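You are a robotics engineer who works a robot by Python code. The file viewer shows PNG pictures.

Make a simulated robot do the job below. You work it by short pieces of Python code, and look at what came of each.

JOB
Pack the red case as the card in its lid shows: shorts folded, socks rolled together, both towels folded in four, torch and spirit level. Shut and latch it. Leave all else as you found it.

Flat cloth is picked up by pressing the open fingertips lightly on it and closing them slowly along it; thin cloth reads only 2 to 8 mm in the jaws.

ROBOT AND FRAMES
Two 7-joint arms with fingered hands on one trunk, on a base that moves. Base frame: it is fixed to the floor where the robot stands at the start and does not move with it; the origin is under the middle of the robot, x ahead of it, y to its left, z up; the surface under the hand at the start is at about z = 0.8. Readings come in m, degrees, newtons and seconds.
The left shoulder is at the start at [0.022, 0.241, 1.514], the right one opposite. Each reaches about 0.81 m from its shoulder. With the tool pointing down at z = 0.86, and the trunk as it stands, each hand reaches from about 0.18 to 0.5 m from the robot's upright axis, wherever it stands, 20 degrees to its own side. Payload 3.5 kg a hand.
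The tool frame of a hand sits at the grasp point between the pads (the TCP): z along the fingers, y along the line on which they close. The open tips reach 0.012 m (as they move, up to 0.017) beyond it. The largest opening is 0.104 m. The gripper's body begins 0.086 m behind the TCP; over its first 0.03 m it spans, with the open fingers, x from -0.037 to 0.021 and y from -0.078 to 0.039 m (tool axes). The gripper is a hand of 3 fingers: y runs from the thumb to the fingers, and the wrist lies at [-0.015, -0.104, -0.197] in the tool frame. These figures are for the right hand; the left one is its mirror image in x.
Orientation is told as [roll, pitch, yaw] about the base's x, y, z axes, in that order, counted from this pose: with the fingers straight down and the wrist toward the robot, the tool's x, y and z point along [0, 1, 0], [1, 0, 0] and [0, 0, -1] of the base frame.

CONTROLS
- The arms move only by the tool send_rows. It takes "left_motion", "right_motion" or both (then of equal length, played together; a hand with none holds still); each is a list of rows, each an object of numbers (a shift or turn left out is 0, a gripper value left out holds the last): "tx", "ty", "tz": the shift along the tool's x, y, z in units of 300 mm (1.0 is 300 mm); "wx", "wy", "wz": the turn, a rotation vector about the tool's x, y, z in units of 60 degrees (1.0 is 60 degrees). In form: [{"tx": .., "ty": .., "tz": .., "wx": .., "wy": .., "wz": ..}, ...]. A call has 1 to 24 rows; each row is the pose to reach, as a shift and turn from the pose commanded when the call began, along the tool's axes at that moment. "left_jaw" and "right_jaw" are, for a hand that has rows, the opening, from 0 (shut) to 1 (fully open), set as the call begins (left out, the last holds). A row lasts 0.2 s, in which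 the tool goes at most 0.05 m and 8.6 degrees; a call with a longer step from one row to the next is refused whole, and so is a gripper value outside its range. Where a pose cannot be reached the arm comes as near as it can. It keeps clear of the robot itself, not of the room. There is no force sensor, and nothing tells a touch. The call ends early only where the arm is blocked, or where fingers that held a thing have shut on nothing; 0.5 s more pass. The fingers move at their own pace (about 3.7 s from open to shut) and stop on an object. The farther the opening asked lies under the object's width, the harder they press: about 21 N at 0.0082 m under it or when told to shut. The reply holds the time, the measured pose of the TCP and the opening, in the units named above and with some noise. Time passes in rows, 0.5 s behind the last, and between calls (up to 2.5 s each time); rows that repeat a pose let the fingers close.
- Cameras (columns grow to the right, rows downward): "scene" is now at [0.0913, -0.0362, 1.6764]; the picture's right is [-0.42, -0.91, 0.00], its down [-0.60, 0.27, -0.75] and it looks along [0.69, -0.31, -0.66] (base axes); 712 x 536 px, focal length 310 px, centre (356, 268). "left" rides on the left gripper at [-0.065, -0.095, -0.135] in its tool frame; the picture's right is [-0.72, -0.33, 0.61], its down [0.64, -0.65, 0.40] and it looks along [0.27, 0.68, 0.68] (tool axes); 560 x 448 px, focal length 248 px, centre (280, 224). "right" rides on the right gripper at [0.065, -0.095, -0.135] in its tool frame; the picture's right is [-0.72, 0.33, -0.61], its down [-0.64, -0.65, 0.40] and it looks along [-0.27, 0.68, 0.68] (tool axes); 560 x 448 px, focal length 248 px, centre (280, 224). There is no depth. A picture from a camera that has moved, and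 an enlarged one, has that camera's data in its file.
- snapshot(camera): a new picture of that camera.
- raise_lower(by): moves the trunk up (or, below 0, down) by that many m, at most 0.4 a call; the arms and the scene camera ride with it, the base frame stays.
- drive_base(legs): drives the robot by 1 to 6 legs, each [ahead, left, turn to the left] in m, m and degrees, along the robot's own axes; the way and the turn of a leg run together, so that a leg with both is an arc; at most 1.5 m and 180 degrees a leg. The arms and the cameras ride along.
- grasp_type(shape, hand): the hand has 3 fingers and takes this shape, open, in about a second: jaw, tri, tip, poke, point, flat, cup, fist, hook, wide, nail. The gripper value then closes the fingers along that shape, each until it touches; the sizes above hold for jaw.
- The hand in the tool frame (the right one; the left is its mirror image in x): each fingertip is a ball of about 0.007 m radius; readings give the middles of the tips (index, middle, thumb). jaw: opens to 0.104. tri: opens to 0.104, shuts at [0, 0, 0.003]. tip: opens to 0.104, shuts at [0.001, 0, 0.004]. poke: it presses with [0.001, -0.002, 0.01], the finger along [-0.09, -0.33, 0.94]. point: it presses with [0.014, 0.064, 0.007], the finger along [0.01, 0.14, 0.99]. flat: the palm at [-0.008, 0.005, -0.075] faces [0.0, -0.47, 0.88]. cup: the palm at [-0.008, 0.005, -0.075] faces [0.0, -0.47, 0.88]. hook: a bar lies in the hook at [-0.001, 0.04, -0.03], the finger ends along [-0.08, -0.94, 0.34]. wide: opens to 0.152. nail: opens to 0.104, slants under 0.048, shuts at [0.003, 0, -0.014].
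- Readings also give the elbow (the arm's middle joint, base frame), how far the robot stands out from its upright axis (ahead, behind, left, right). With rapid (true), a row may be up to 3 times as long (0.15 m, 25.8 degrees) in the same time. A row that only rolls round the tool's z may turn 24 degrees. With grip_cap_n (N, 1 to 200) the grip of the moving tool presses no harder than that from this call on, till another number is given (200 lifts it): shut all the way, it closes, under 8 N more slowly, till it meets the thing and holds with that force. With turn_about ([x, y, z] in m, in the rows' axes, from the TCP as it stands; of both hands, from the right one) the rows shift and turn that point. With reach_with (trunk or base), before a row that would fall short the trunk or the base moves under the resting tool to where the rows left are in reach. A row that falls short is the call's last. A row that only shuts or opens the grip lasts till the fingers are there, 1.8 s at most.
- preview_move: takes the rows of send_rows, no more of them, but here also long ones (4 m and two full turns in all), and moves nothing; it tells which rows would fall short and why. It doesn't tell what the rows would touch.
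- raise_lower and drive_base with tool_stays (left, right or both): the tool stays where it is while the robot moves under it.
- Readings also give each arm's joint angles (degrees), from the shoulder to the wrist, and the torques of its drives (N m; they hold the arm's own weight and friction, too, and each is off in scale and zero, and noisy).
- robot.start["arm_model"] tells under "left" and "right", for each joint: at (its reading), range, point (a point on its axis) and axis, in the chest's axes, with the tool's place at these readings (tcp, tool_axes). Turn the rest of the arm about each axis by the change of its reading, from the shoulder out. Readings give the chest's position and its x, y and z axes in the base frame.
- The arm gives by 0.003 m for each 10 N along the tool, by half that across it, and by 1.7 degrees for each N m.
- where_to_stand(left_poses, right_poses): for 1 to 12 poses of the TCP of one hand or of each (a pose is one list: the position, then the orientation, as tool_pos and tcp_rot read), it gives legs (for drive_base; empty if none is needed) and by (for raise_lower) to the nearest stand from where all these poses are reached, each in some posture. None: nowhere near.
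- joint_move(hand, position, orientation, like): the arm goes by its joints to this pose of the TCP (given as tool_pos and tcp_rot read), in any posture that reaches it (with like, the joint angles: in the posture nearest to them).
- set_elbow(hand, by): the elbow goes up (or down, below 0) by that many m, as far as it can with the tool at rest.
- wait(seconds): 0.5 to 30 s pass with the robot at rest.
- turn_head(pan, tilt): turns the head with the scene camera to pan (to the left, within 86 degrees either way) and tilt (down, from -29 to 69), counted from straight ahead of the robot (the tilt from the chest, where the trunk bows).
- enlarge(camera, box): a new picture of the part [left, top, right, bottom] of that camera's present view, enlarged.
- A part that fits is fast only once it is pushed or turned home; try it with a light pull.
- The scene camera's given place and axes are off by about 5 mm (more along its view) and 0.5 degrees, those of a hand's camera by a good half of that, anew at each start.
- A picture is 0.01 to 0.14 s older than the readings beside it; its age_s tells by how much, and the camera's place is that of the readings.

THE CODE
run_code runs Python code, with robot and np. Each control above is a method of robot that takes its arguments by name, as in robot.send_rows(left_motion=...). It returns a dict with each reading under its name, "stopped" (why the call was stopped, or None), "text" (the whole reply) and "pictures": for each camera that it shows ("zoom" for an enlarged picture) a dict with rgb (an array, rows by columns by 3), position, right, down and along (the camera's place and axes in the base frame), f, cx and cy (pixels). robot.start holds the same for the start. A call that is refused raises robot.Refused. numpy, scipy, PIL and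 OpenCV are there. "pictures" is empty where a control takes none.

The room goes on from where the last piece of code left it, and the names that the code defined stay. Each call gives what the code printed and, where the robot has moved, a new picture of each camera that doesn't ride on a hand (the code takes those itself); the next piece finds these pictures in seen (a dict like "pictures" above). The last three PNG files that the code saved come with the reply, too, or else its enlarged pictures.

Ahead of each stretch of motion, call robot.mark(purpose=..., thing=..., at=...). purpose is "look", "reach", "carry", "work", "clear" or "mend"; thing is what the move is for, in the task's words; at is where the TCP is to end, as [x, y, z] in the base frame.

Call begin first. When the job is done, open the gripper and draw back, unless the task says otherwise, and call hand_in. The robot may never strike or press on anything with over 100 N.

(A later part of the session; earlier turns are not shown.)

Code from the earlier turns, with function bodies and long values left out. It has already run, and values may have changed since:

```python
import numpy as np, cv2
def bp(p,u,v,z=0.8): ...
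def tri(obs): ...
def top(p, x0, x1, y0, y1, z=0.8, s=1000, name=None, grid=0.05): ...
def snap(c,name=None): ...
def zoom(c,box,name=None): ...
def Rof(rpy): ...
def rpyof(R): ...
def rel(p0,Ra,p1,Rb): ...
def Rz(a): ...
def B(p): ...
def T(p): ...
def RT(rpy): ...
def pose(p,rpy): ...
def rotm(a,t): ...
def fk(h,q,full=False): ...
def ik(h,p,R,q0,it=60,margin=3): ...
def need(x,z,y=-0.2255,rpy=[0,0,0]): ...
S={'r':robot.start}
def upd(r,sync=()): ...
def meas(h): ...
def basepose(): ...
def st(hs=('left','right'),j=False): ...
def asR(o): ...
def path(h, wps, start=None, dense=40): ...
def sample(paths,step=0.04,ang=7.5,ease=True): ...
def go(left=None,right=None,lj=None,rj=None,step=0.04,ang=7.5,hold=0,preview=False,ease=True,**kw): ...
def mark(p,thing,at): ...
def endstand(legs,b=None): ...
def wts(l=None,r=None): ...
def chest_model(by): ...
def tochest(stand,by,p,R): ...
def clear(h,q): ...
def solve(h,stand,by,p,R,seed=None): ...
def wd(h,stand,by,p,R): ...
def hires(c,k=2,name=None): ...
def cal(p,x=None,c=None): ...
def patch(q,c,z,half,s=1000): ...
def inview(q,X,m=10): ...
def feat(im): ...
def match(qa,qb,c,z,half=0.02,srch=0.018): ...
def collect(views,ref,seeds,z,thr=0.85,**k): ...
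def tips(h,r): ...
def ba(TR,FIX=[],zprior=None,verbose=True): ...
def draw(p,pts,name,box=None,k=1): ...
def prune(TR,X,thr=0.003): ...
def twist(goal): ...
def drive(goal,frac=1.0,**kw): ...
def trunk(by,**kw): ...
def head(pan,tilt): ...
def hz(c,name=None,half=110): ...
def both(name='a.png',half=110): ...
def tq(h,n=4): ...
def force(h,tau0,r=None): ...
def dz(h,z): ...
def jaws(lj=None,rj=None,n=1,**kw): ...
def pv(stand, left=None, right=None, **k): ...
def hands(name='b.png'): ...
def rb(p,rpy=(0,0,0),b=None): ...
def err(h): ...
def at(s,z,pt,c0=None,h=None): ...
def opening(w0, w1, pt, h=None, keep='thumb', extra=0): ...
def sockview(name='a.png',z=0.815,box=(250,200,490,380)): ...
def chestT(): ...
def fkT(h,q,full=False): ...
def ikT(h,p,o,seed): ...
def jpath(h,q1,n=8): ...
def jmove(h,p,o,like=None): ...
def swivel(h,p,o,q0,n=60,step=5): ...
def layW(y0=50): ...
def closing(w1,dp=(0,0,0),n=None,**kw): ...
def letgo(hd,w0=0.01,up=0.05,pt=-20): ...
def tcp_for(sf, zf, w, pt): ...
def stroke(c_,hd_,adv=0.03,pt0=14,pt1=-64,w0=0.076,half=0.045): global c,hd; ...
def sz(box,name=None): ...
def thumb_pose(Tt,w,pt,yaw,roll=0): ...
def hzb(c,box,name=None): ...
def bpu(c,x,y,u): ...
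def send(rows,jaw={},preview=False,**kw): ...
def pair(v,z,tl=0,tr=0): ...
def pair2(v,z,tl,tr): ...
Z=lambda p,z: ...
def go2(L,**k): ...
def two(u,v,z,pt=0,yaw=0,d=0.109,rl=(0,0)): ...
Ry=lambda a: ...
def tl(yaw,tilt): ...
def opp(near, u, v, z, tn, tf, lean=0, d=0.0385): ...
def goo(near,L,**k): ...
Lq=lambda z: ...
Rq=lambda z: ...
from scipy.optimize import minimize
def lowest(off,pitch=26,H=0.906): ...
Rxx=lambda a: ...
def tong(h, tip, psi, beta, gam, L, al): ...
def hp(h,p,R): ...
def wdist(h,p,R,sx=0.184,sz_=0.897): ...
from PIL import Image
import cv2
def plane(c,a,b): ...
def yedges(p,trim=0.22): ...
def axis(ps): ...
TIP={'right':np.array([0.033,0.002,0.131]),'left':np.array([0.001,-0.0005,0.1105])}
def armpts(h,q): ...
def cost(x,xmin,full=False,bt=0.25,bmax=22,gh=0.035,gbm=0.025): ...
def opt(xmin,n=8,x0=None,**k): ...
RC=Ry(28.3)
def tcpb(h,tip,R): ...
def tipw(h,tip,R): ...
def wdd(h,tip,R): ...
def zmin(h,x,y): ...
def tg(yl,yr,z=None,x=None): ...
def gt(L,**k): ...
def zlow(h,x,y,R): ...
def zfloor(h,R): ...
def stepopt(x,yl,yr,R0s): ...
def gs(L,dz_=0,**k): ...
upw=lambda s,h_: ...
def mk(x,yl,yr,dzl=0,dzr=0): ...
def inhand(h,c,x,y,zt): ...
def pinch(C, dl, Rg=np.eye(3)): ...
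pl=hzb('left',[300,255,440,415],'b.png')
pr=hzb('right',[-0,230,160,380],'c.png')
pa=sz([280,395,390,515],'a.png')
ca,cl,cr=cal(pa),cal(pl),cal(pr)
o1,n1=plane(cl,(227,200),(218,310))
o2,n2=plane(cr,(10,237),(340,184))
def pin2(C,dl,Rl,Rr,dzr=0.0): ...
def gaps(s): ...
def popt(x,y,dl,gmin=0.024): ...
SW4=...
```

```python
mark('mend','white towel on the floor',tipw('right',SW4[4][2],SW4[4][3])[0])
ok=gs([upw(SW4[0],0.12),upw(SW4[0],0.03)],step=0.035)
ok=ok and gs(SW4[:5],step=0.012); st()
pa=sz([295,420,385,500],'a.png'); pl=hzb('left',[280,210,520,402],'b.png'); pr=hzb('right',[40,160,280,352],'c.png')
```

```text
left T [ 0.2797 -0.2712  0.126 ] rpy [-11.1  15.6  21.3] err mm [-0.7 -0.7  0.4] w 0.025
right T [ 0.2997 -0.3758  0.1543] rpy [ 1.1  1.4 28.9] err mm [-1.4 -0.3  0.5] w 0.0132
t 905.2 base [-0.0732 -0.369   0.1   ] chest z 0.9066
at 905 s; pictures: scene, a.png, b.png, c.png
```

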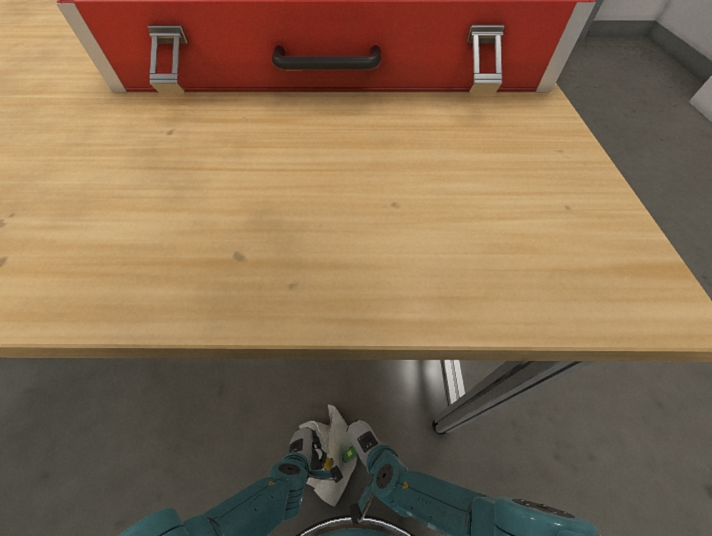

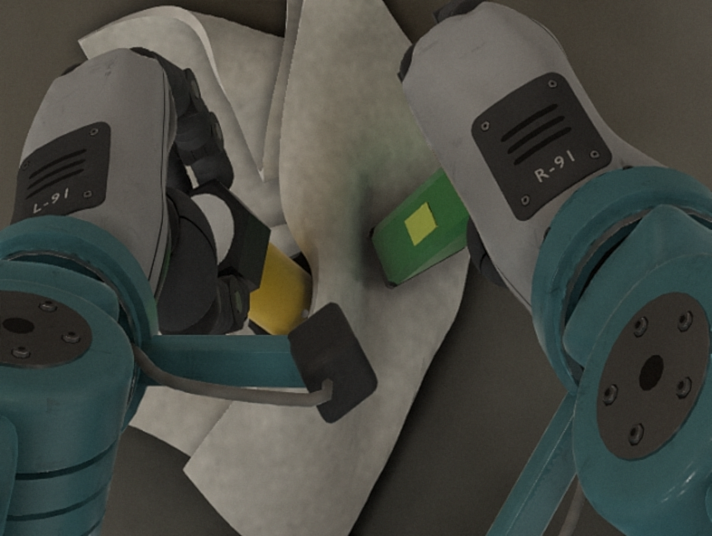

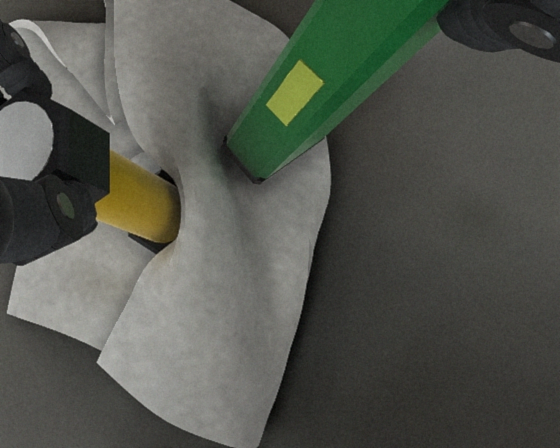

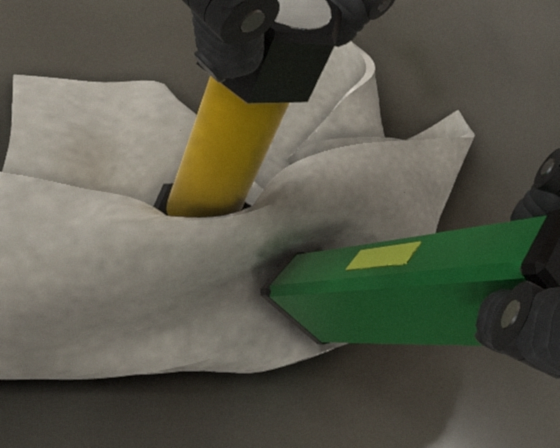

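```python
ok=gs(SW4[5:7],step=0.005); st()
pl_a=hzb('left',[280,210,520,402],'b.png'); pr_a=hzb('right',[40,160,280,352],'c.png'); pa=sz([295,420,385,500],'a.png')
```

```text
left T [ 0.282  -0.2793  0.1287] rpy [-14.4  14.7  21. ] err mm [-0.8 -0.6  0.2] w 0.025
right T [ 0.2951 -0.3688  0.1557] rpy [ 3.5  0.5 29. ] err mm [-0.6 -0.2  0.6] w 0.0132
t 906.3 base [-0.0732 -0.369   0.1   ] chest z 0.9062
at 906 s; pictures: scene, b.png, c.png, a.png
```

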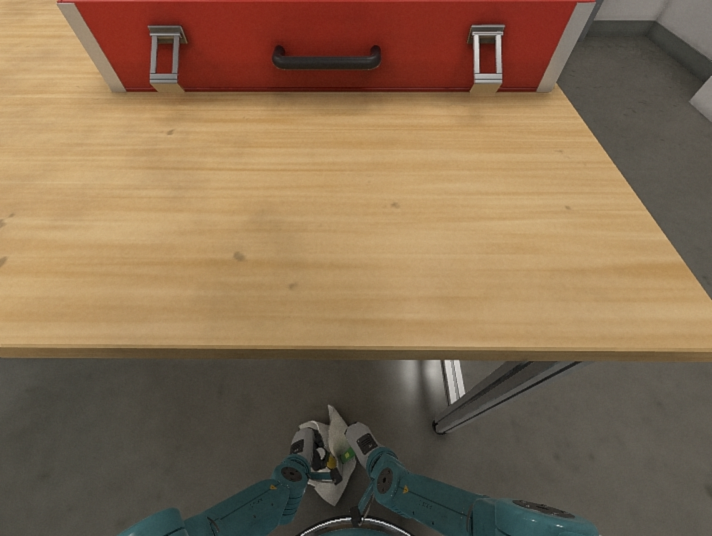

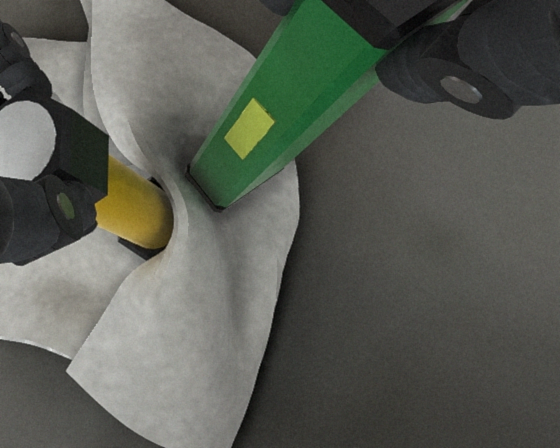

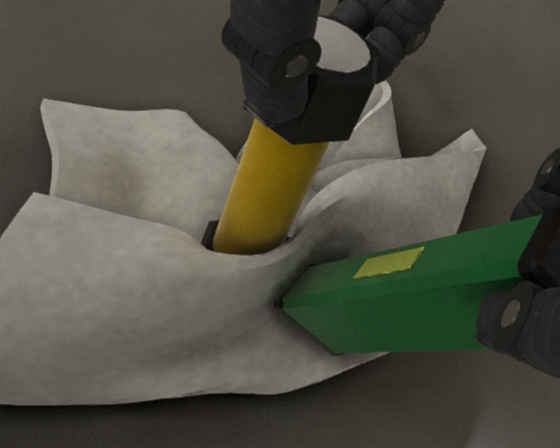

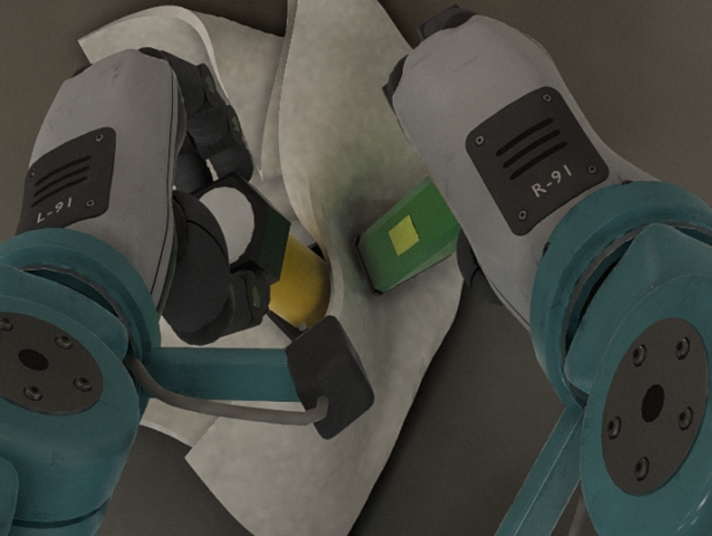

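```python
ok=gs(SW4[7:8],step=0.004); st()
pl_a=hzb('left',[280,210,520,402]); pr_a=hzb('right',[40,160,280,352])
RL2,RR2=Rof([-18,14,21]),Rof([7,0,29])
s=pin2((0.355,0.045,0.12),0.025,RL2,RR2); print(gaps(s))
ok=ok and gs([s],step=0.012); st()
pl_b=hzb('left',[280,210,520,402]); pr_b=hzb('right',[40,160,280,352])
Image.fromarray(np.vstack([np.hstack([pl_a['rgb'],pr_a['rgb']]),np.hstack([pl_b['rgb'],pr_b['rgb']])])).save('a.png')
print(S['r']['left_fingertips'],S['r']['right_fingertips'])
```

```text
left T [ 0.2839 -0.2814  0.1296] rpy [-15.7  15.2  21. ] err mm [-0.9  0.3 -0. ] w 0.0252
right T [ 0.2923 -0.3662  0.1564] rpy [ 4.8  0.2 29. ] err mm [-1.  -0.4  0.6] w 0.0132
t 906.9 base [-0.0732 -0.369   0.1   ] chest z 0.9063
(np.float64(0.026618784341767163), np.float64(0.08587356200115244))
left T [ 0.2917 -0.2835  0.2132] rpy [-17.9  14.1  20.8] err mm [-0.8 -0.1  0.1] w 0.0252
right T [ 0.3044 -0.3697  0.2382] rpy [ 6.9  0.  29.1] err mm [-0.6 -0.3  0.2] w 0.0132
t 909.0 base [-0.0732 -0.369   0.1   ] chest z 0.9062
[[-0.0057, 0.0174, 0.0036], [0.0106, 0.0197, 0.0039], [0.0001, -0.0233, 0.0028]] [[0.0073, 0.0128, 0.004], [-0.0102, 0.0128, 0.0031], [0.0015, -0.0181, 0.0039]]
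at 909 s; pictures: scene, a.png
```

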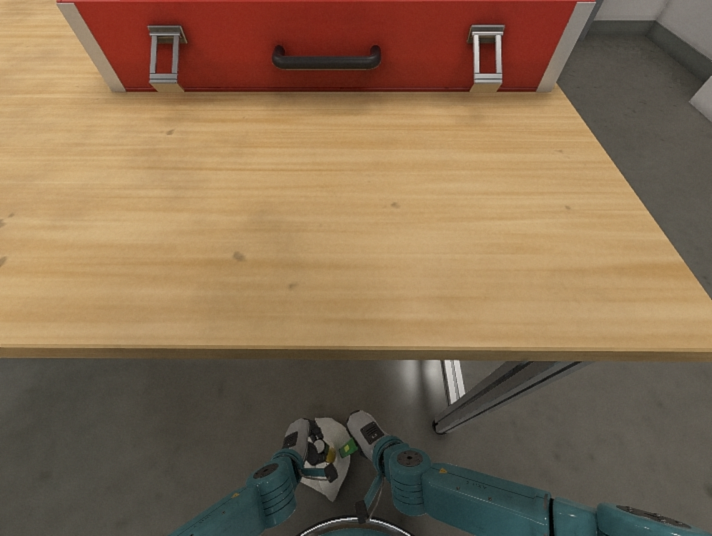

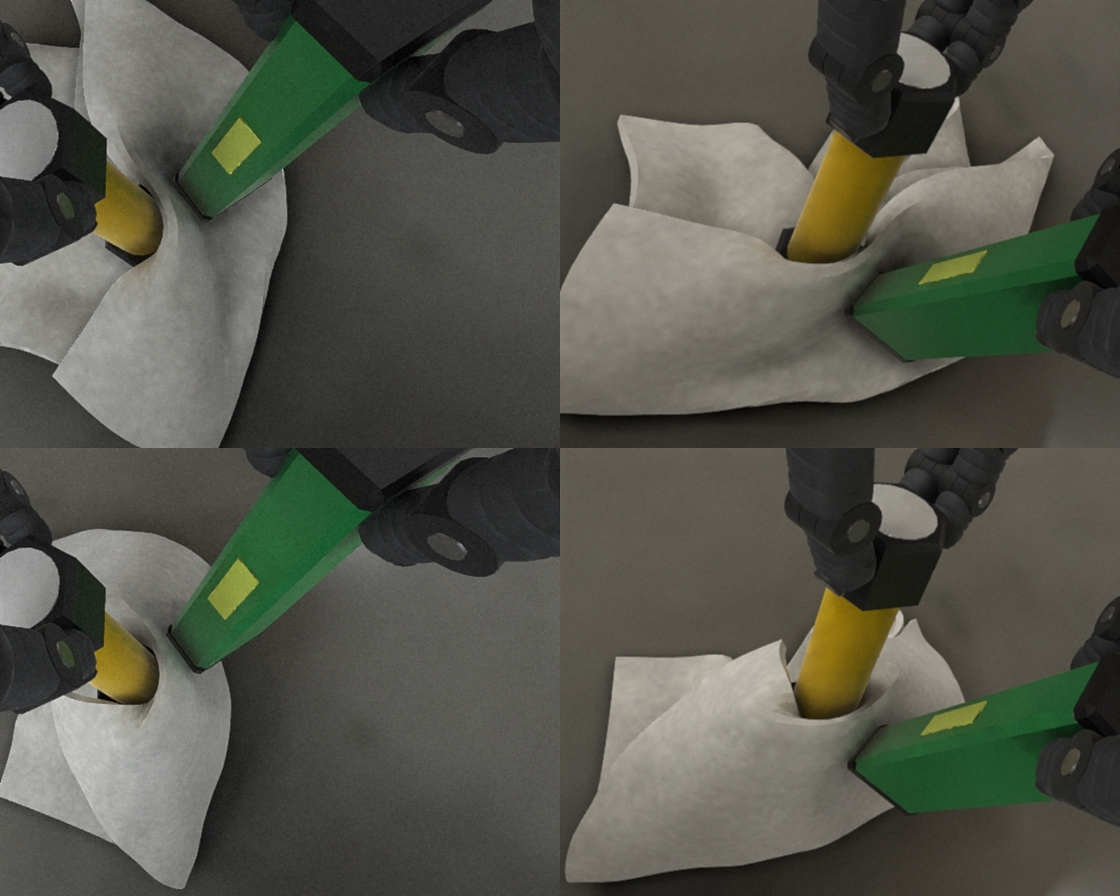

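```python
L=[pin2((0.38,0.04,0.24),0.027,RL2,RR2),pin2((0.40,0.035,0.35),0.028,RL2,RR2)]
t=gs(L,preview=True,step=0.02); print(t)
if 'every row' in t: ok=gs(L,step=0.022); st(j=True)
pl_c=hzb('left',[280,210,520,402]); pr_c=hzb('right',[40,160,280,352])
Image.fromarray(np.vstack([np.hstack([pl_b['rgb'],pr_b['rgb']]),np.hstack([pl_c['rgb'],pr_c['rgb']])])).save('a.png')
```

```text
every row is in reach
left T [ 0.337  -0.2956  0.4432] rpy [-18.   14.1  20.8] err mm [-1.2 -0.9  0.1] w 0.0252
   q [20.0, 25.0, -49.3, 127.3, -9.7, -82.1, 83.0] tq [3.2, 0.33, 1.14, 6.28, -0.15, 0.67, 0.09] elbow [ 0.0938 -0.0204  0.614 ]
right T [ 0.3482 -0.3786  0.4688] rpy [ 6.9  0.  29.2] err mm [-1.1 -0.6  0.8] w 0.0132
   q [51.0, 30.8, -78.2, 125.7, 1.6, -72.2, 58.8] tq [7.44, -1.05, 3.71, 6.75, -0.16, 0.63, 0.16] elbow [ 0.2299 -0.739   0.646 ]
t 912.0 base [-0.0732 -0.369   0.1   ] chest z 0.9055
at 912 s; pictures: scene, a.png
```

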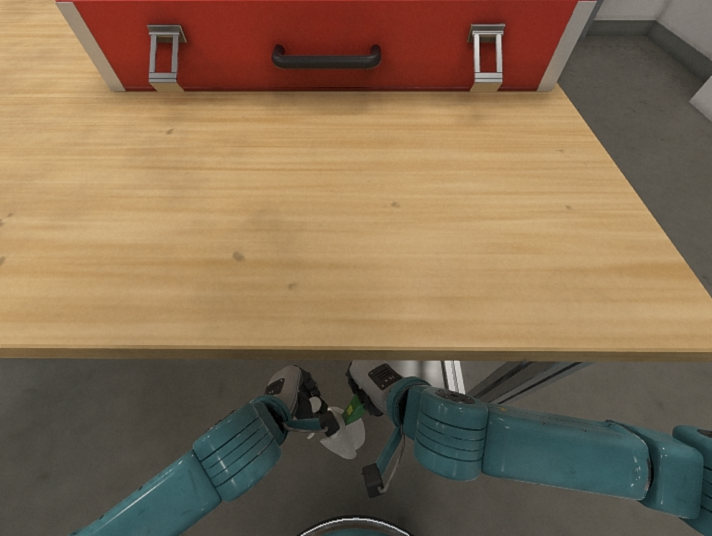

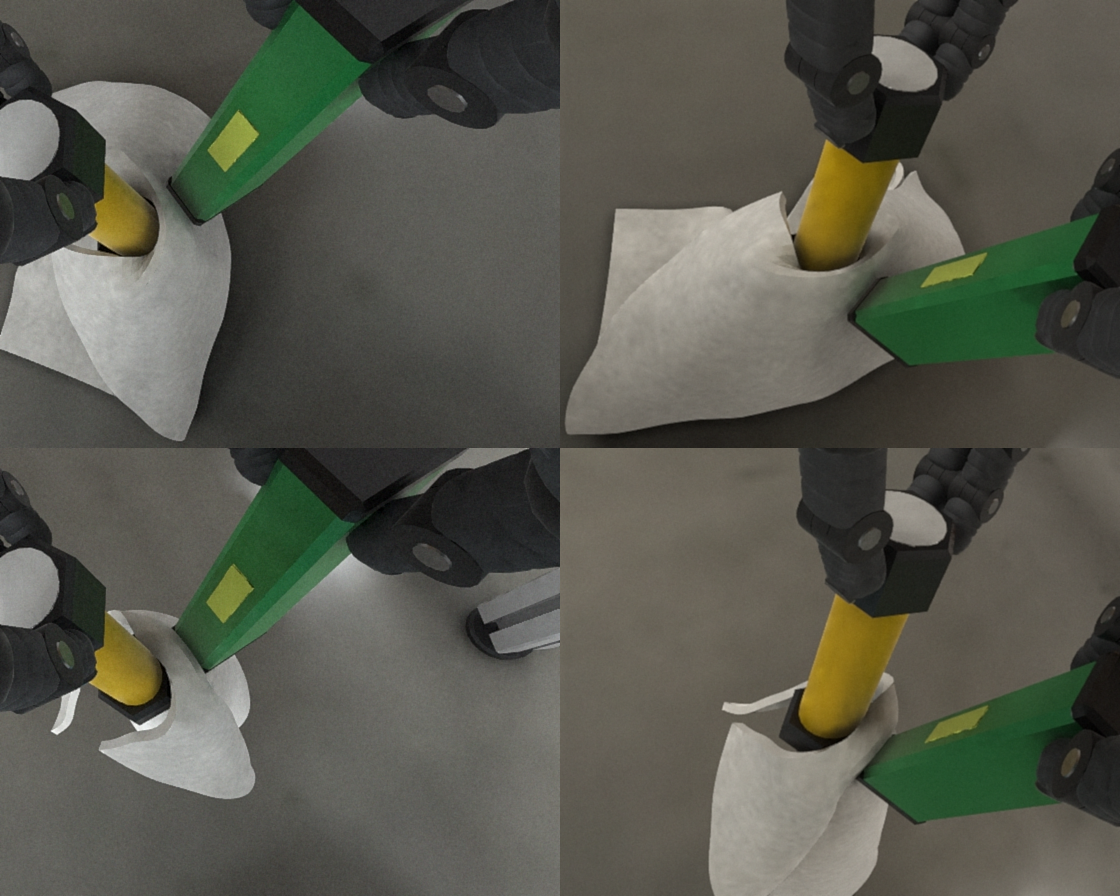

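```python
LOG=[]
def shot():
    LOG.append(np.hstack([hzb('left',[280,210,520,402])['rgb'],hzb('right',[40,160,280,352])['rgb']])[::2,::2])
RL3,RR3=Rof([-18.5,14,21]),Rof([10,0,29])
mark('mend','white towel',(0.46,-0.36,0.98))
ok=gs([pin2((0.40,0.035,0.355),0.035,RL3,RR3)],step=0.01); shot()
r=robot.drive_base(legs=[[-0.135,0.0,0.0]]); upd(r,('left','right')); shot()
ok=ok and not r['stopped']
if ok:
    r=robot.raise_lower(by=0.4); upd(r,('left','right')); shot(); st(); ok=not r['stopped']
if ok:
    RR4=Rof([12,0,29])
    L=[pin2((0.42,0.035,0.92),0.038,RL3,RR4),pin2((0.47,0.04,1.11),0.039,RL3,RR4),pin2((0.62,0.05,1.11),0.04,RL3,RR4),pin2((0.67,0.05,1.08),0.04,RL3,RR4)]
    t=gs(L,preview=True,step=0.035); print(t)
    if 'every row' in t:
        ok=gs(L,step=0.035); shot(); st()
Image.fromarray(np.vstack(LOG)).save('a.png')
head(0,50)
```

```text
left T [ 0.2086 -0.2973  0.8467] rpy [-18.7  13.8  21. ] err mm [0. 0. 0.] w 0.025
right T [ 0.2212 -0.3803  0.869 ] rpy [ 9.8 -0.1 29.3] err mm [0. 0. 0.] w 0.013
t 919.8 base [-0.2024 -0.37    0.2   ] chest z 1.3045
right hand would fall short: row 17, 18 (row 17: the arm is stretched; short by 0.017 m and 0.0 degrees; no clear posture reaches the last pose from here; it does with the base 0.1 m ahead and 0.0 to the left; it does with the tool turned by [19.0, -22.0, -6.0] degrees about the base axes; with reach_with the robot looks for a place from which the rows are in reach)
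at 921 s; pictures: scene, a.png
```

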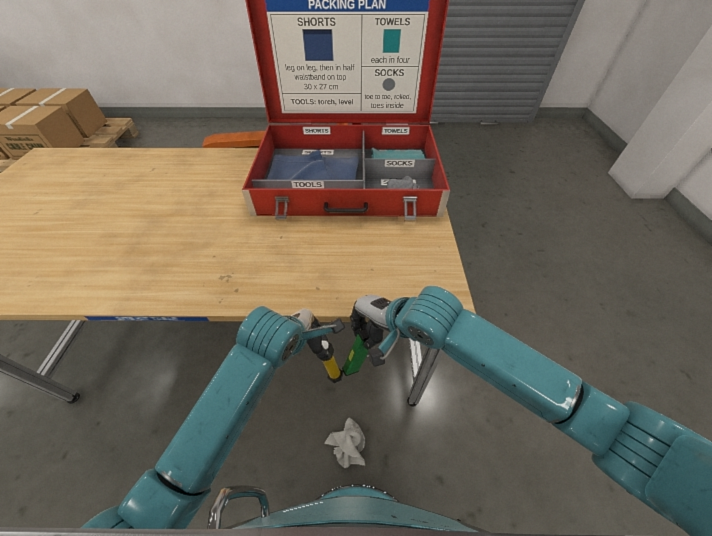

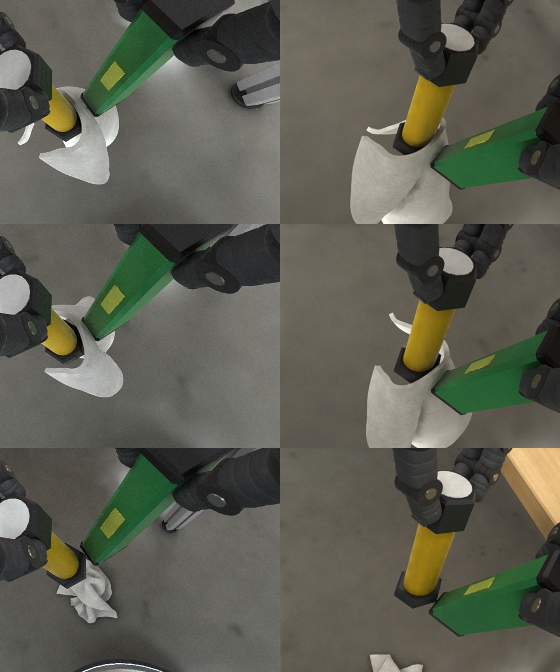

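```python
mark('mend','white towel on the floor',(0.2,-0.38,0.28))
L=[(np.array([0.37,0.13,0.66]),Rof([-13,13,21]),np.array([0.385,-0.05,0.66]),Rof([2,2,29])),(np.array([0.36,0.16,0.56]),Rof([-12,13,21]),np.array([0.37,-0.07,0.56]),Rof([2,2,29]))]
ok=gs(L,step=0.035)
trunk(-0.3985); head(0,56)
print(S['r']['trunk travel left (down, up)'],S['r']['left_fingertips'],S['r']['right_fingertips'])
pa=sz([250,380,430,515],'a.png'); pl=hzb('left',[260,200,560,440],'b.png'); pr=hzb('right',[0,140,320,396],'c.png')
```

```text
left T [ 0.1725 -0.1823  0.2691] rpy [-11.9  13.4  21.1] err mm [0. 0. 0.] w 0.0244
right T [ 0.1866 -0.4701  0.2933] rpy [ 2.4  2.1 29.1] err mm [0. 0. 0.] w 0.013
t 929.1 base [-0.2024 -0.37    0.2   ] chest z 0.9075
[]
[-0.001, 0.753] [[-0.0048, 0.0195, 0.0045], [0.0107, 0.0193, 0.0039], [0.0018, -0.0231, 0.0033]] [[0.006, 0.014, 0.0047], [-0.0098, 0.0139, 0.0035], [0.0014, -0.0171, 0.0038]]
at 930 s; pictures: scene, a.png, b.png, c.png
```

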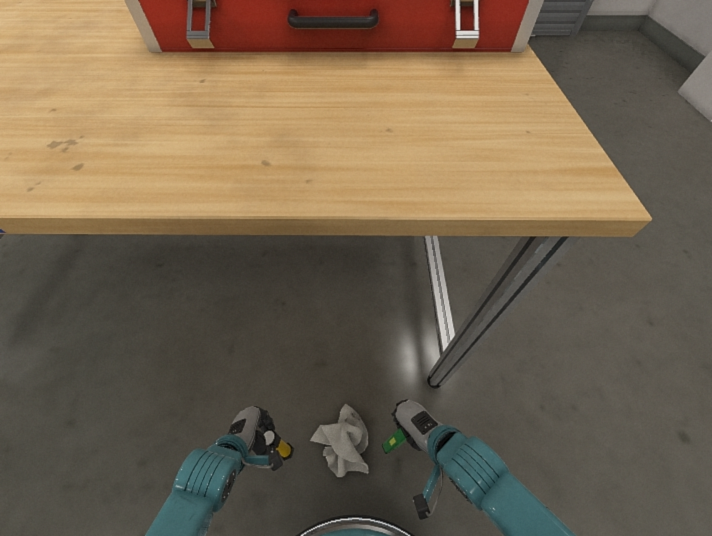

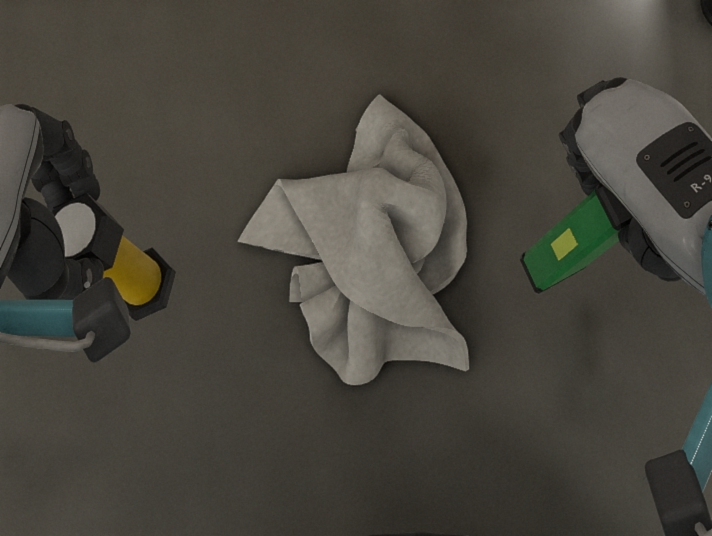

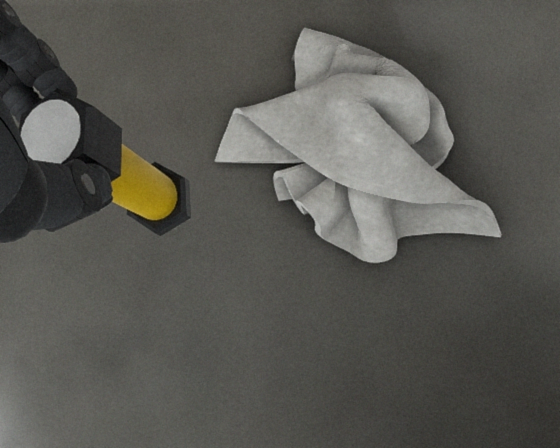

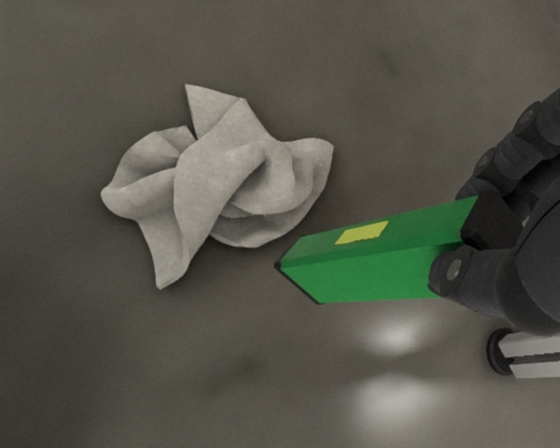

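```python
ca,cl,cr=cal(pa),cal(pl),cal(pr)
for n_,a in[('left corner',[(cl,215,161),(cr,186,85),(ca,238,241)]),('left2',[(cl,238,108),(cr,243,99),(ca,280,180)]),('far',[(cl,305,28),(cr,333,146),(ca,379,95)]),('near R',[(cl,500,236),(cr,159,288),(ca,468,370)]),('near',[(cl,378,261),(cr,103,193),(ca,357,384)]),('knot',[(cl,365,100),(cr,262,158),(ca,380,208)])]:
    X,e_=tri(a); print(n_,X,np.round(e_,1).tolist())
# dense heights by plane sweep between scene and the two hand cameras
def warp(c,z,u0,u1,v0,v1,s):
    U,V=np.meshgrid(np.arange(u1,u0,-1/s),np.arange(v1,v0,-1/s),indexing='ij'); P=np.stack([U,V,np.full_like(U,z)],-1)-c['position']
    d=P@np.array(c['along']); x=P@np.array(c['right'])/d*c['f']+c['cx']; y=P@np.array(c['down'])/d*c['f']+c['cy']
    g=cv2.cvtColor(c['rgb'],cv2.COLOR_RGB2GRAY).astype('float32'); return cv2.remap(g,x.astype('float32'),y.astype('float32'),cv2.INTER_LINEAR)
def ncc(a,b,k=5):
    G=lambda x:cv2.GaussianBlur(x,(0,0),k); a=a-G(a); b=b-G(b); return G(a*b)/np.sqrt(G(a*a)*G(b*b)+1)
zs=np.arange(0,0.11,0.004); box=(0.09,0.31,-0.43,-0.24,1500)
sc=[]
for z in zs:
    A,B_,C_=[warp(c,z,*box) for c in(ca,cl,cr)]; sc.append(ncc(A,B_)+ncc(A,C_)+ncc(B_,C_))
sc=np.array(sc); Hh=zs[sc.argmax(0)]; conf=sc.max(0)
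im=cv2.applyColorMap((Hh/0.11*255).astype('uint8'),cv2.COLORMAP_JET)[...,::-1].copy(); im[conf<1.4]=0
g=warp(ca,0.04,*box); Image.fromarray(np.hstack([np.dstack([np.clip(g*1.6,0,255).astype('uint8')]*3),im])).resize((1140,660)).save('a.png')
print('torch vertex',inhand('left',cl,160,236,0.1104),'was [0.013,-0.0159]')
print('level corner',inhand('right',cr,275,265,0.1285),inhand('right',cr,319,304,0.137),'was [0.0485,-0.0065],[0.0161,-0.0059]')
for n_,a in[('lev near',[(cr,275,265),(ca,538,292)]),('lev far',[(cr,303,236),(ca,521,259)]),]:
    X,e_=tri(a); print(n_,meas('right')[1].T@(X-meas('right')[0]),np.round(e_,1).tolist())
X,e_=tri([(cl,160,236),(ca,137,320)]); print(meas('left')[1].T@(X-meas('left')[0]),e_)
```

```text
left corner [ 0.1911 -0.234   0.0059] [[0.8, 0.9], [-1.2, -0.1], [0.0, -2.5]]
left2 [ 0.2297 -0.2623  0.0139] [[0.6, 1.8], [0.7, -0.3], [0.0, -1.4]]
far [ 0.2894 -0.3327  0.0126] [[1.1, 0.4], [-0.4, 0.1], [-0.8, -1.3]]
near R [ 0.1158 -0.3995  0.0098] [[1.3, 0.9], [-1.6, 1.4], [-1.3, -3.1]]
near [ 0.107  -0.3226  0.0269] [[3.2, 1.6], [-1.2, 2.2], [-3.8, -3.9]]
knot [ 0.2075 -0.3395  0.0611] [[-0.1, 3.6], [1.5, -1.3], [1.8, -1.6]]
torch vertex [ 0.0223 -0.0145  0.1104] was [0.013,-0.0159]
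level corner [ 0.0406 -0.0075  0.1285] [ 0.007 -0.009  0.137] was [0.0485,-0.0065],[0.0161,-0.0059]
lev near [ 0.0413 -0.0107  0.1184] [[0.3, 0.1], [-0.2, 0.2]]
lev far [0.0405 0.0088 0.1161] [[-1.7, -0.8], [1.3, -1.2]]
[ 0.0307 -0.007   0.1341] [array([-0. ,  0.6]), array([ 0.2, -0.6])]
at 930 s; pictures: a.png
```

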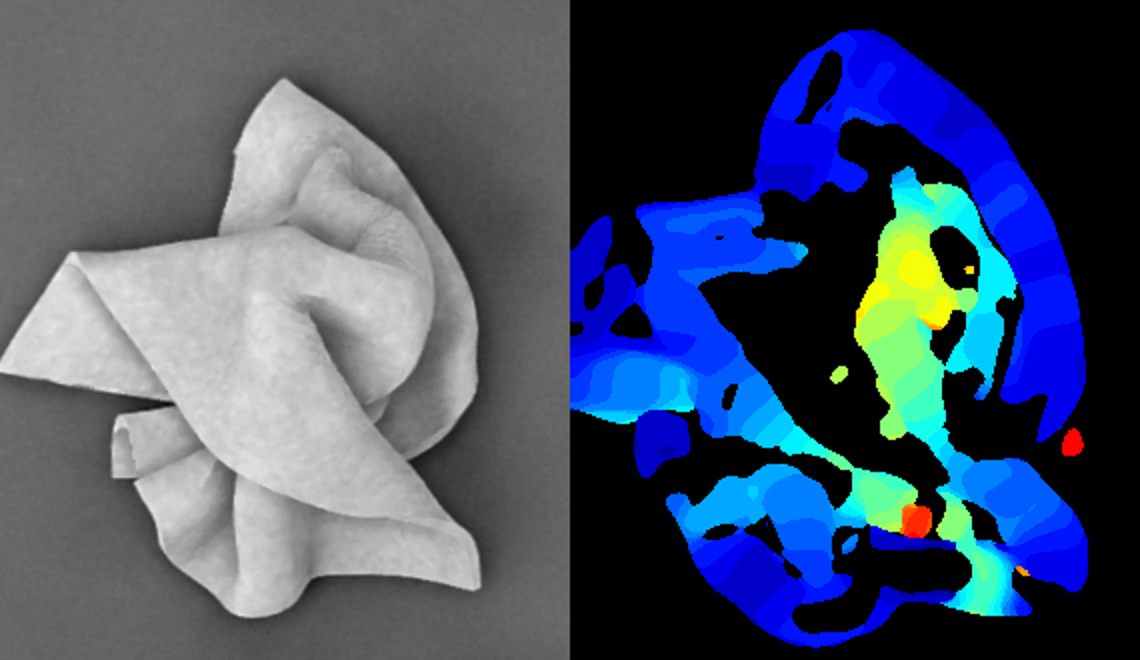

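```python
TIP['left']=np.array([0.013,0.001,0.110]); TIP['right']=np.array([0.024,0.002,0.1325])
ER=np.array([0.963,0,-0.27])
def pin2(C,dl,Rl,Rr,dzr=0.0,th=0):
    G=Ry(-th); n_=np.array([np.cos(np.radians(115)),np.sin(np.radians(115)),0]); C=np.array(C,float)
    tr=-Rr@ER*0.0178+n_*dl/2+[0,0,dzr]; tl_=-Rl@np.array([-0.018,0,-0.004])-n_*dl/2
    return (C+G@tl_,G@Rl,C+G@tr,G@Rr)
def zfloor(h,R):
    if h=='right': return 0.0178*abs((R@ER)[2])+0.0105*abs(R[2,1])+0.002
    return 0.018*np.sqrt(max(0,1-(R@np.array([0.11,0,0.994]))[2]**2))+0.002
PC=np.array([0.1704,0,0.9075]); SH={'right':PC+RC@np.array([0.02,-0.2405,0]),'left':PC+RC@np.array([0.02,0.2405,0])}
SW5=[mk(0.335,0.155,-0.045)]+[popt(0.345,0.047,d_) for d_ in(-0.09,-0.05,-0.02,-0.005,0.01,0.02)]
RL3,RR3=Rof([-22,14,21]),Rof([11,0,29]); print(gaps(pin2((0.4,0,0.4),0.028,RL3,RR3)))
for th in(55,70):
    UP=[pin2((0.42,0.035,0.35),0.02,RL3,RR3),pin2((0.60,0.03,0.55),0.022,RL3,RR3,0,th*0.5),pin2((0.72,0.03,0.85),0.024,RL3,RR3,0,th),pin2((0.74,0.03,1.08),0.026,RL3,RR3,0,th),pin2((0.90,0.03,1.06),0.028,RL3,RR3,0,th),pin2((0.90,0.03,0.88),0.028,RL3,RR3,0,th*0.8)]
    print(th,gs(UP,preview=True,step=0.06)[:700])
```

```text
0.335 0.155 -0.045 0.0105 0.0082 [-9. 13. 21.] [-1. 10. 32.] 0.1 0.027
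-0.09 z 0.0218 0.0238 [0.318 0.103 0.014] [ 0.372 -0.009  0.019] [-11.  14.  21.] [-1.  1. 29.] 0.041 0.027
-0.05 z 0.0261 0.0274 [0.327 0.085 0.019] [0.364 0.009 0.022] [-11.  15.  21.] [ 1.  1. 29.] 0.024 0.027
-0.02 z 0.0301 0.0305 [0.333 0.071 0.022] [0.357 0.023 0.025] [-13.  15.  21.] [ 2.  0. 29.] 0.024 0.027
-0.005 z 0.0326 0.0325 [0.336 0.064 0.024] [0.354 0.03  0.027] [-15.  15.  21.] [ 4. -0. 29.] 0.024 0.027
0.01 z 0.0352 0.0346 [0.339 0.057 0.027] [0.351 0.037 0.028] [-17.  15.  21.] [ 5. -1. 29.] 0.024 0.028
0.02 z 0.0372 0.0361 [0.341 0.052 0.028] [0.349 0.042 0.03 ] [-18.  16.  21.] [ 6. -1. 29.] 0.024 0.029
(np.float64(0.03251650086450336), np.float64(0.28276316723397943))
55 every row is in reach
70 every row is in reach
at 930 s; pictures: scene
```

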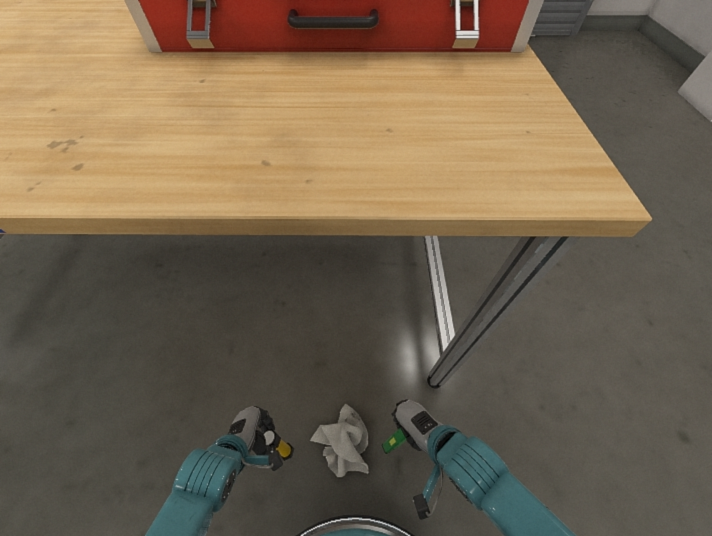

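```python
drive((-0.133,-0.389,0.2))
mark('mend','white towel on the floor',tipw('right',SW5[3][2],SW5[3][3])[0])
ok=gs([upw(SW5[0],0.04)],step=0.03)
ok=ok and gs(SW5[:4],step=0.012); st()
pa=sz([295,420,385,500],'a.png'); pl=hzb('left',[280,210,520,402],'b.png'); pr=hzb('right',[40,160,280,352],'c.png')
```

```text
left T [ 0.2423 -0.2013  0.2686] rpy [-11.9  13.5  21.2] err mm [0. 0. 0.] w 0.0244
right T [ 0.257  -0.4892  0.2923] rpy [ 2.4  2.1 29.2] err mm [0. 0. 0.] w 0.013
t 931.4 base [-0.1344 -0.387   0.3   ] chest z 0.9075
left T [ 0.2199 -0.293   0.1292] rpy [-13.2  15.1  21.6] err mm [ 0.5 -0.1  0.3] w 0.0252
right T [ 0.2365 -0.3888  0.156 ] rpy [ 2.2  0.4 29.2] err mm [-0.1 -0.6 -0.5] w 0.013
t 939.2 base [-0.1341 -0.3872  0.3   ] chest z 0.9075
at 940 s; pictures: scene, a.png, b.png, c.png
```

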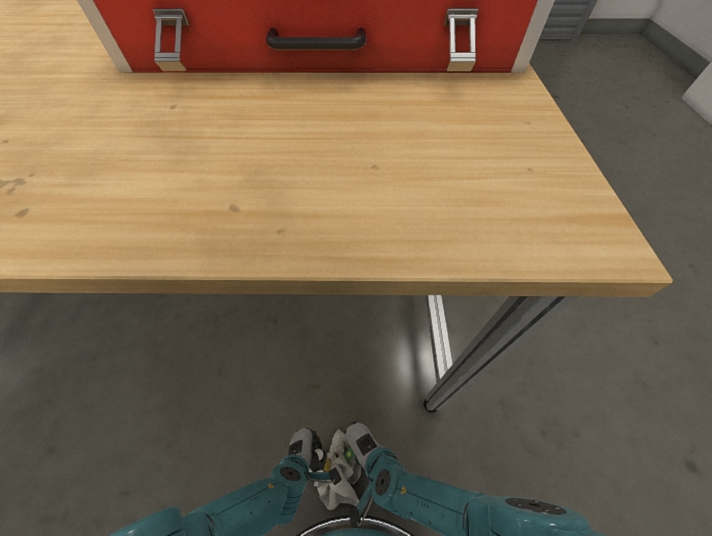

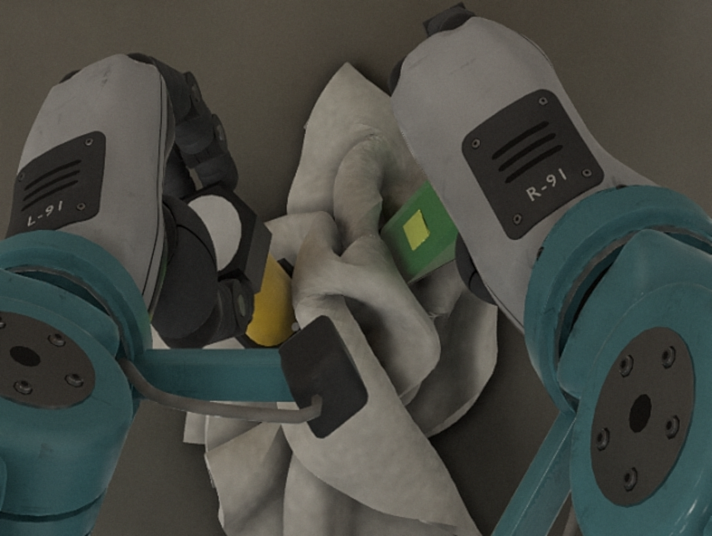

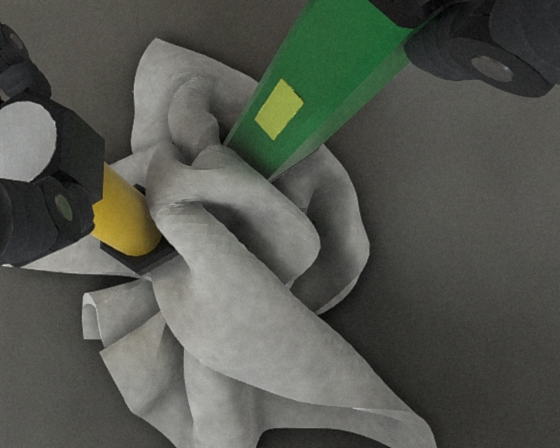

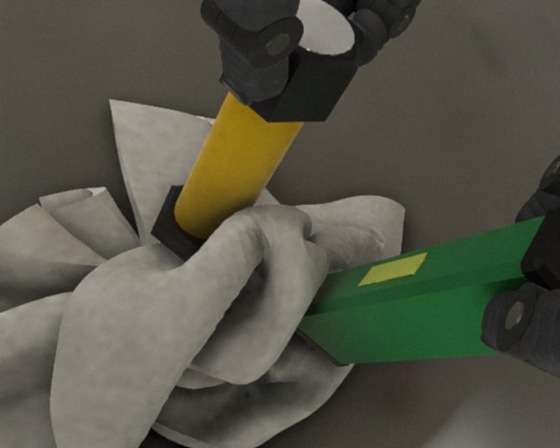

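```python
LOG=[]
ok=gs(SW5[4:5],step=0.005); shot()
RL3,RR3=Rof([-17,14,21]),Rof([6,0,29]); print(gaps(pin2((0.4,0,0.4),0.012,RL3,RR3)))
ok=ok and gs([pin2((0.36,0.045,0.10),0.0,RL3,RR3),pin2((0.42,0.035,0.28),0.003,RL3,RR3)],step=0.022); shot(); st()
Image.fromarray(np.vstack(LOG)).resize((1120,896)).save('a.png')
```

```text
(np.float64(0.021822123221164252), np.float64(0.285803776711345))
left T [ 0.2949 -0.3094  0.3772] rpy [-16.9  14.1  21.1] err mm [-0.1  0.1  0. ] w 0.0248
right T [ 0.3094 -0.3966  0.4025] rpy [ 6.   0.  29.2] err mm [-0.5  0.3 -0.2] w 0.0132
t 943.9 base [-0.1341 -0.3872  0.3   ] chest z 0.9076
at 944 s; pictures: scene, a.png
```

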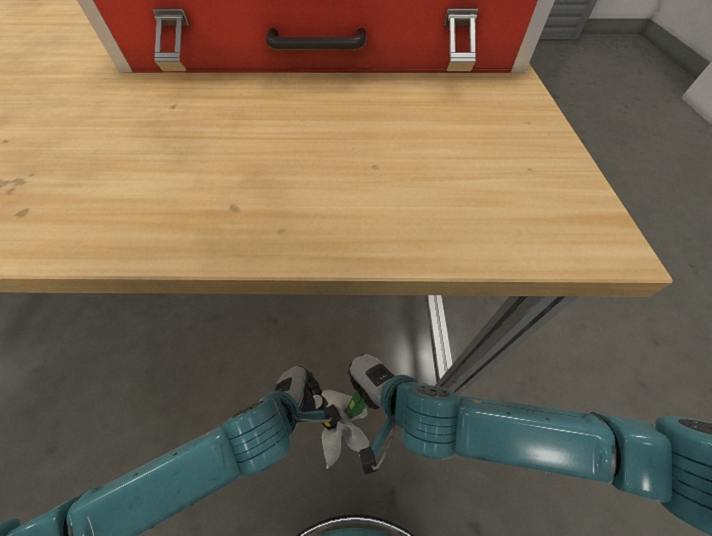

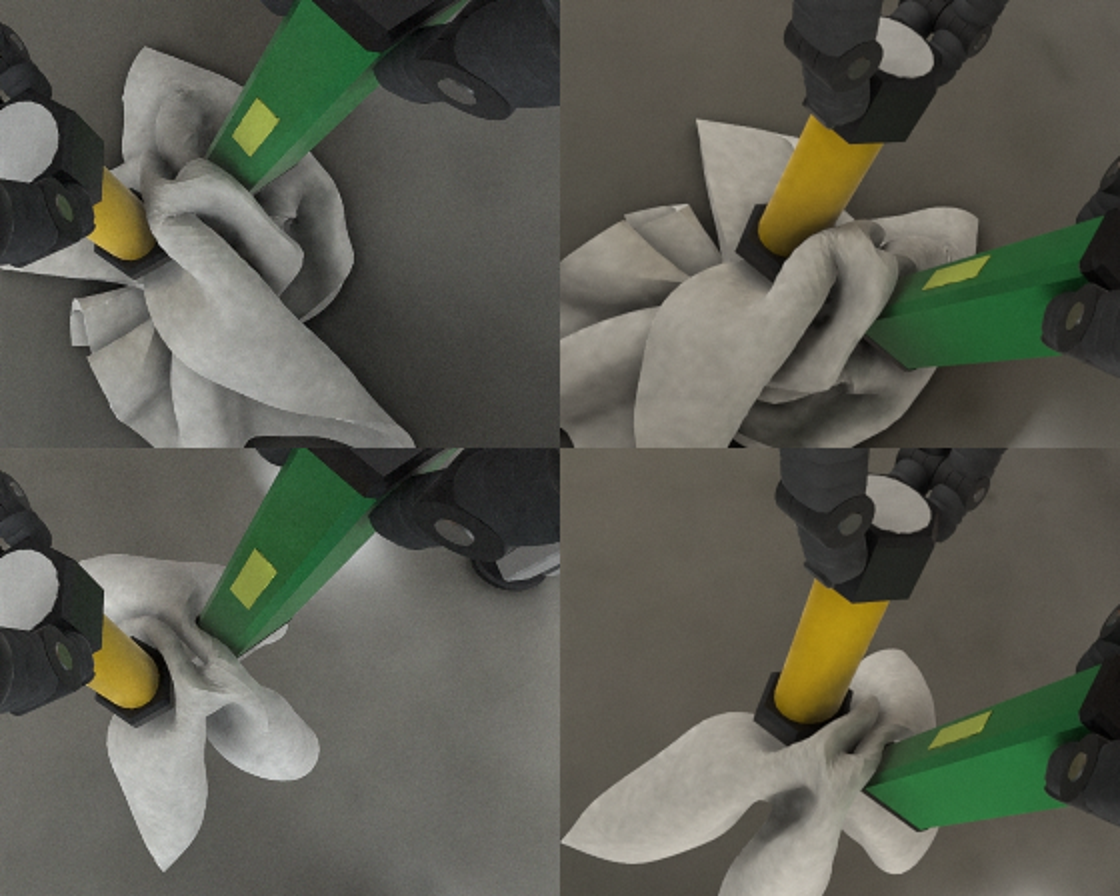

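```python
pl=hzb('left',[310,260,420,348],'b.png'); pr=hzb('right',[110,240,220,328],'c.png'); pa=sz([310,375,385,475],'a.png')
```

```text
at 944 s; pictures: b.png, c.png, a.png
```

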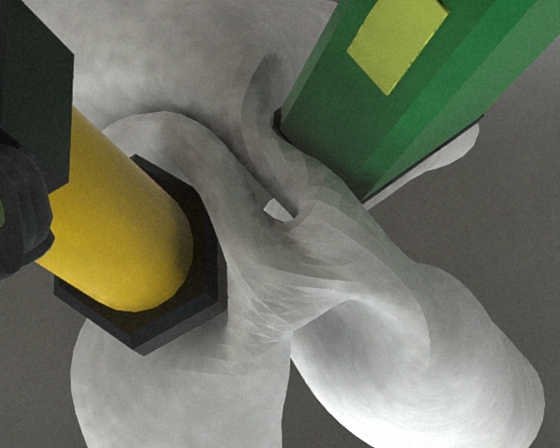

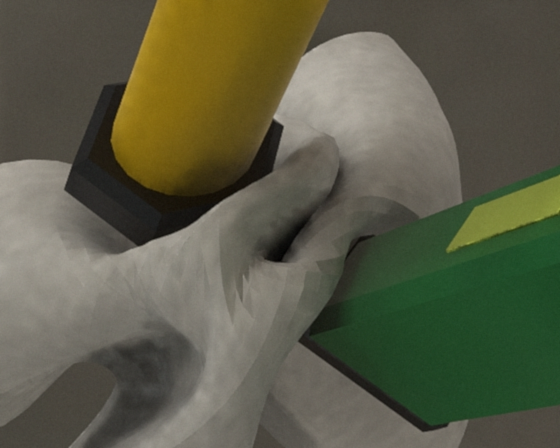

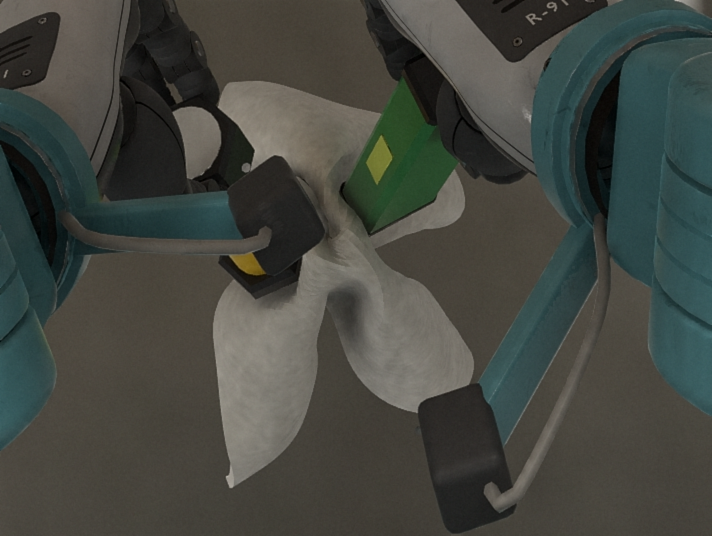

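```python
RL4,RR4=Rof([-18.5,14,21]),Rof([7.5,0,29]); th=68
A_=[pin2((0.53,0.035,0.34),0.006,RL3,RR3,0,th*0.55),pin2((0.66,0.035,0.46),0.008,RL4,RR4,0,th)]
B2=[pin2((0.71,0.035,0.70),0.010,RL4,RR4,0,th),pin2((0.72,0.035,0.92),0.011,RL4,RR4,0,th),pin2((0.76,0.035,1.03),0.012,RL4,RR4,0,th),pin2((0.935,0.05,1.02),0.013,RL4,RR4,0,th)]
t=gs(A_+B2,preview=True,step=0.06); print(t[:600],gaps(B2[-1]))
if 'every row' in t:
    LOG=[]
    mark('mend','white towel',(0.32,-0.39,1.08))
    ok=gs(A_,step=0.04); shot()
    if ok:
        r=robot.drive_base(legs=[[-0.375,0.0,0.0]]); upd(r,('left','right')); shot(); print(r['stopped'],basepose())
        if not r['stopped'] and basepose()[0]<-0.49:
            ok=gs(B2,step=0.04); shot()
    st(j=True)
    Image.fromarray(np.vstack(LOG)).resize((840,336*len(LOG))).save('a.png')
```

```text
every row is in reach (np.float64(0.025361578176386457), np.float64(0.8546602634060502))
None [-0.5004 -0.3891  0.3   ]
left T [ 0.3493 -0.2959  1.065 ] rpy [-48.9 -48.5  32.1] err mm [ 0.5  0.6 -0.7] w 0.0252
   q [108.8, 12.0, -37.5, 78.9, 4.9, -56.5, 67.2] tq [15.12, -0.75, 3.96, 3.28, -0.54, 1.08, 0.12] elbow [-0.0152 -0.103   0.874 ]
right T [ 0.3321 -0.38    1.0862] rpy [-43.  -54.2  56.6] err mm [ 1.2  0.  -0.9] w 0.0137
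   q [117.7, 5.6, -46.2, 70.9, 18.1, -45.0, 14.6] tq [19.89, -0.13, 6.17, 3.62, -0.28, 0.7, 0.15] elbow [-0.0096 -0.6383  0.917 ]
t 953.6 base [-0.5003 -0.389   0.3   ] chest z 0.9084
at 954 s; pictures: scene, a.png
```

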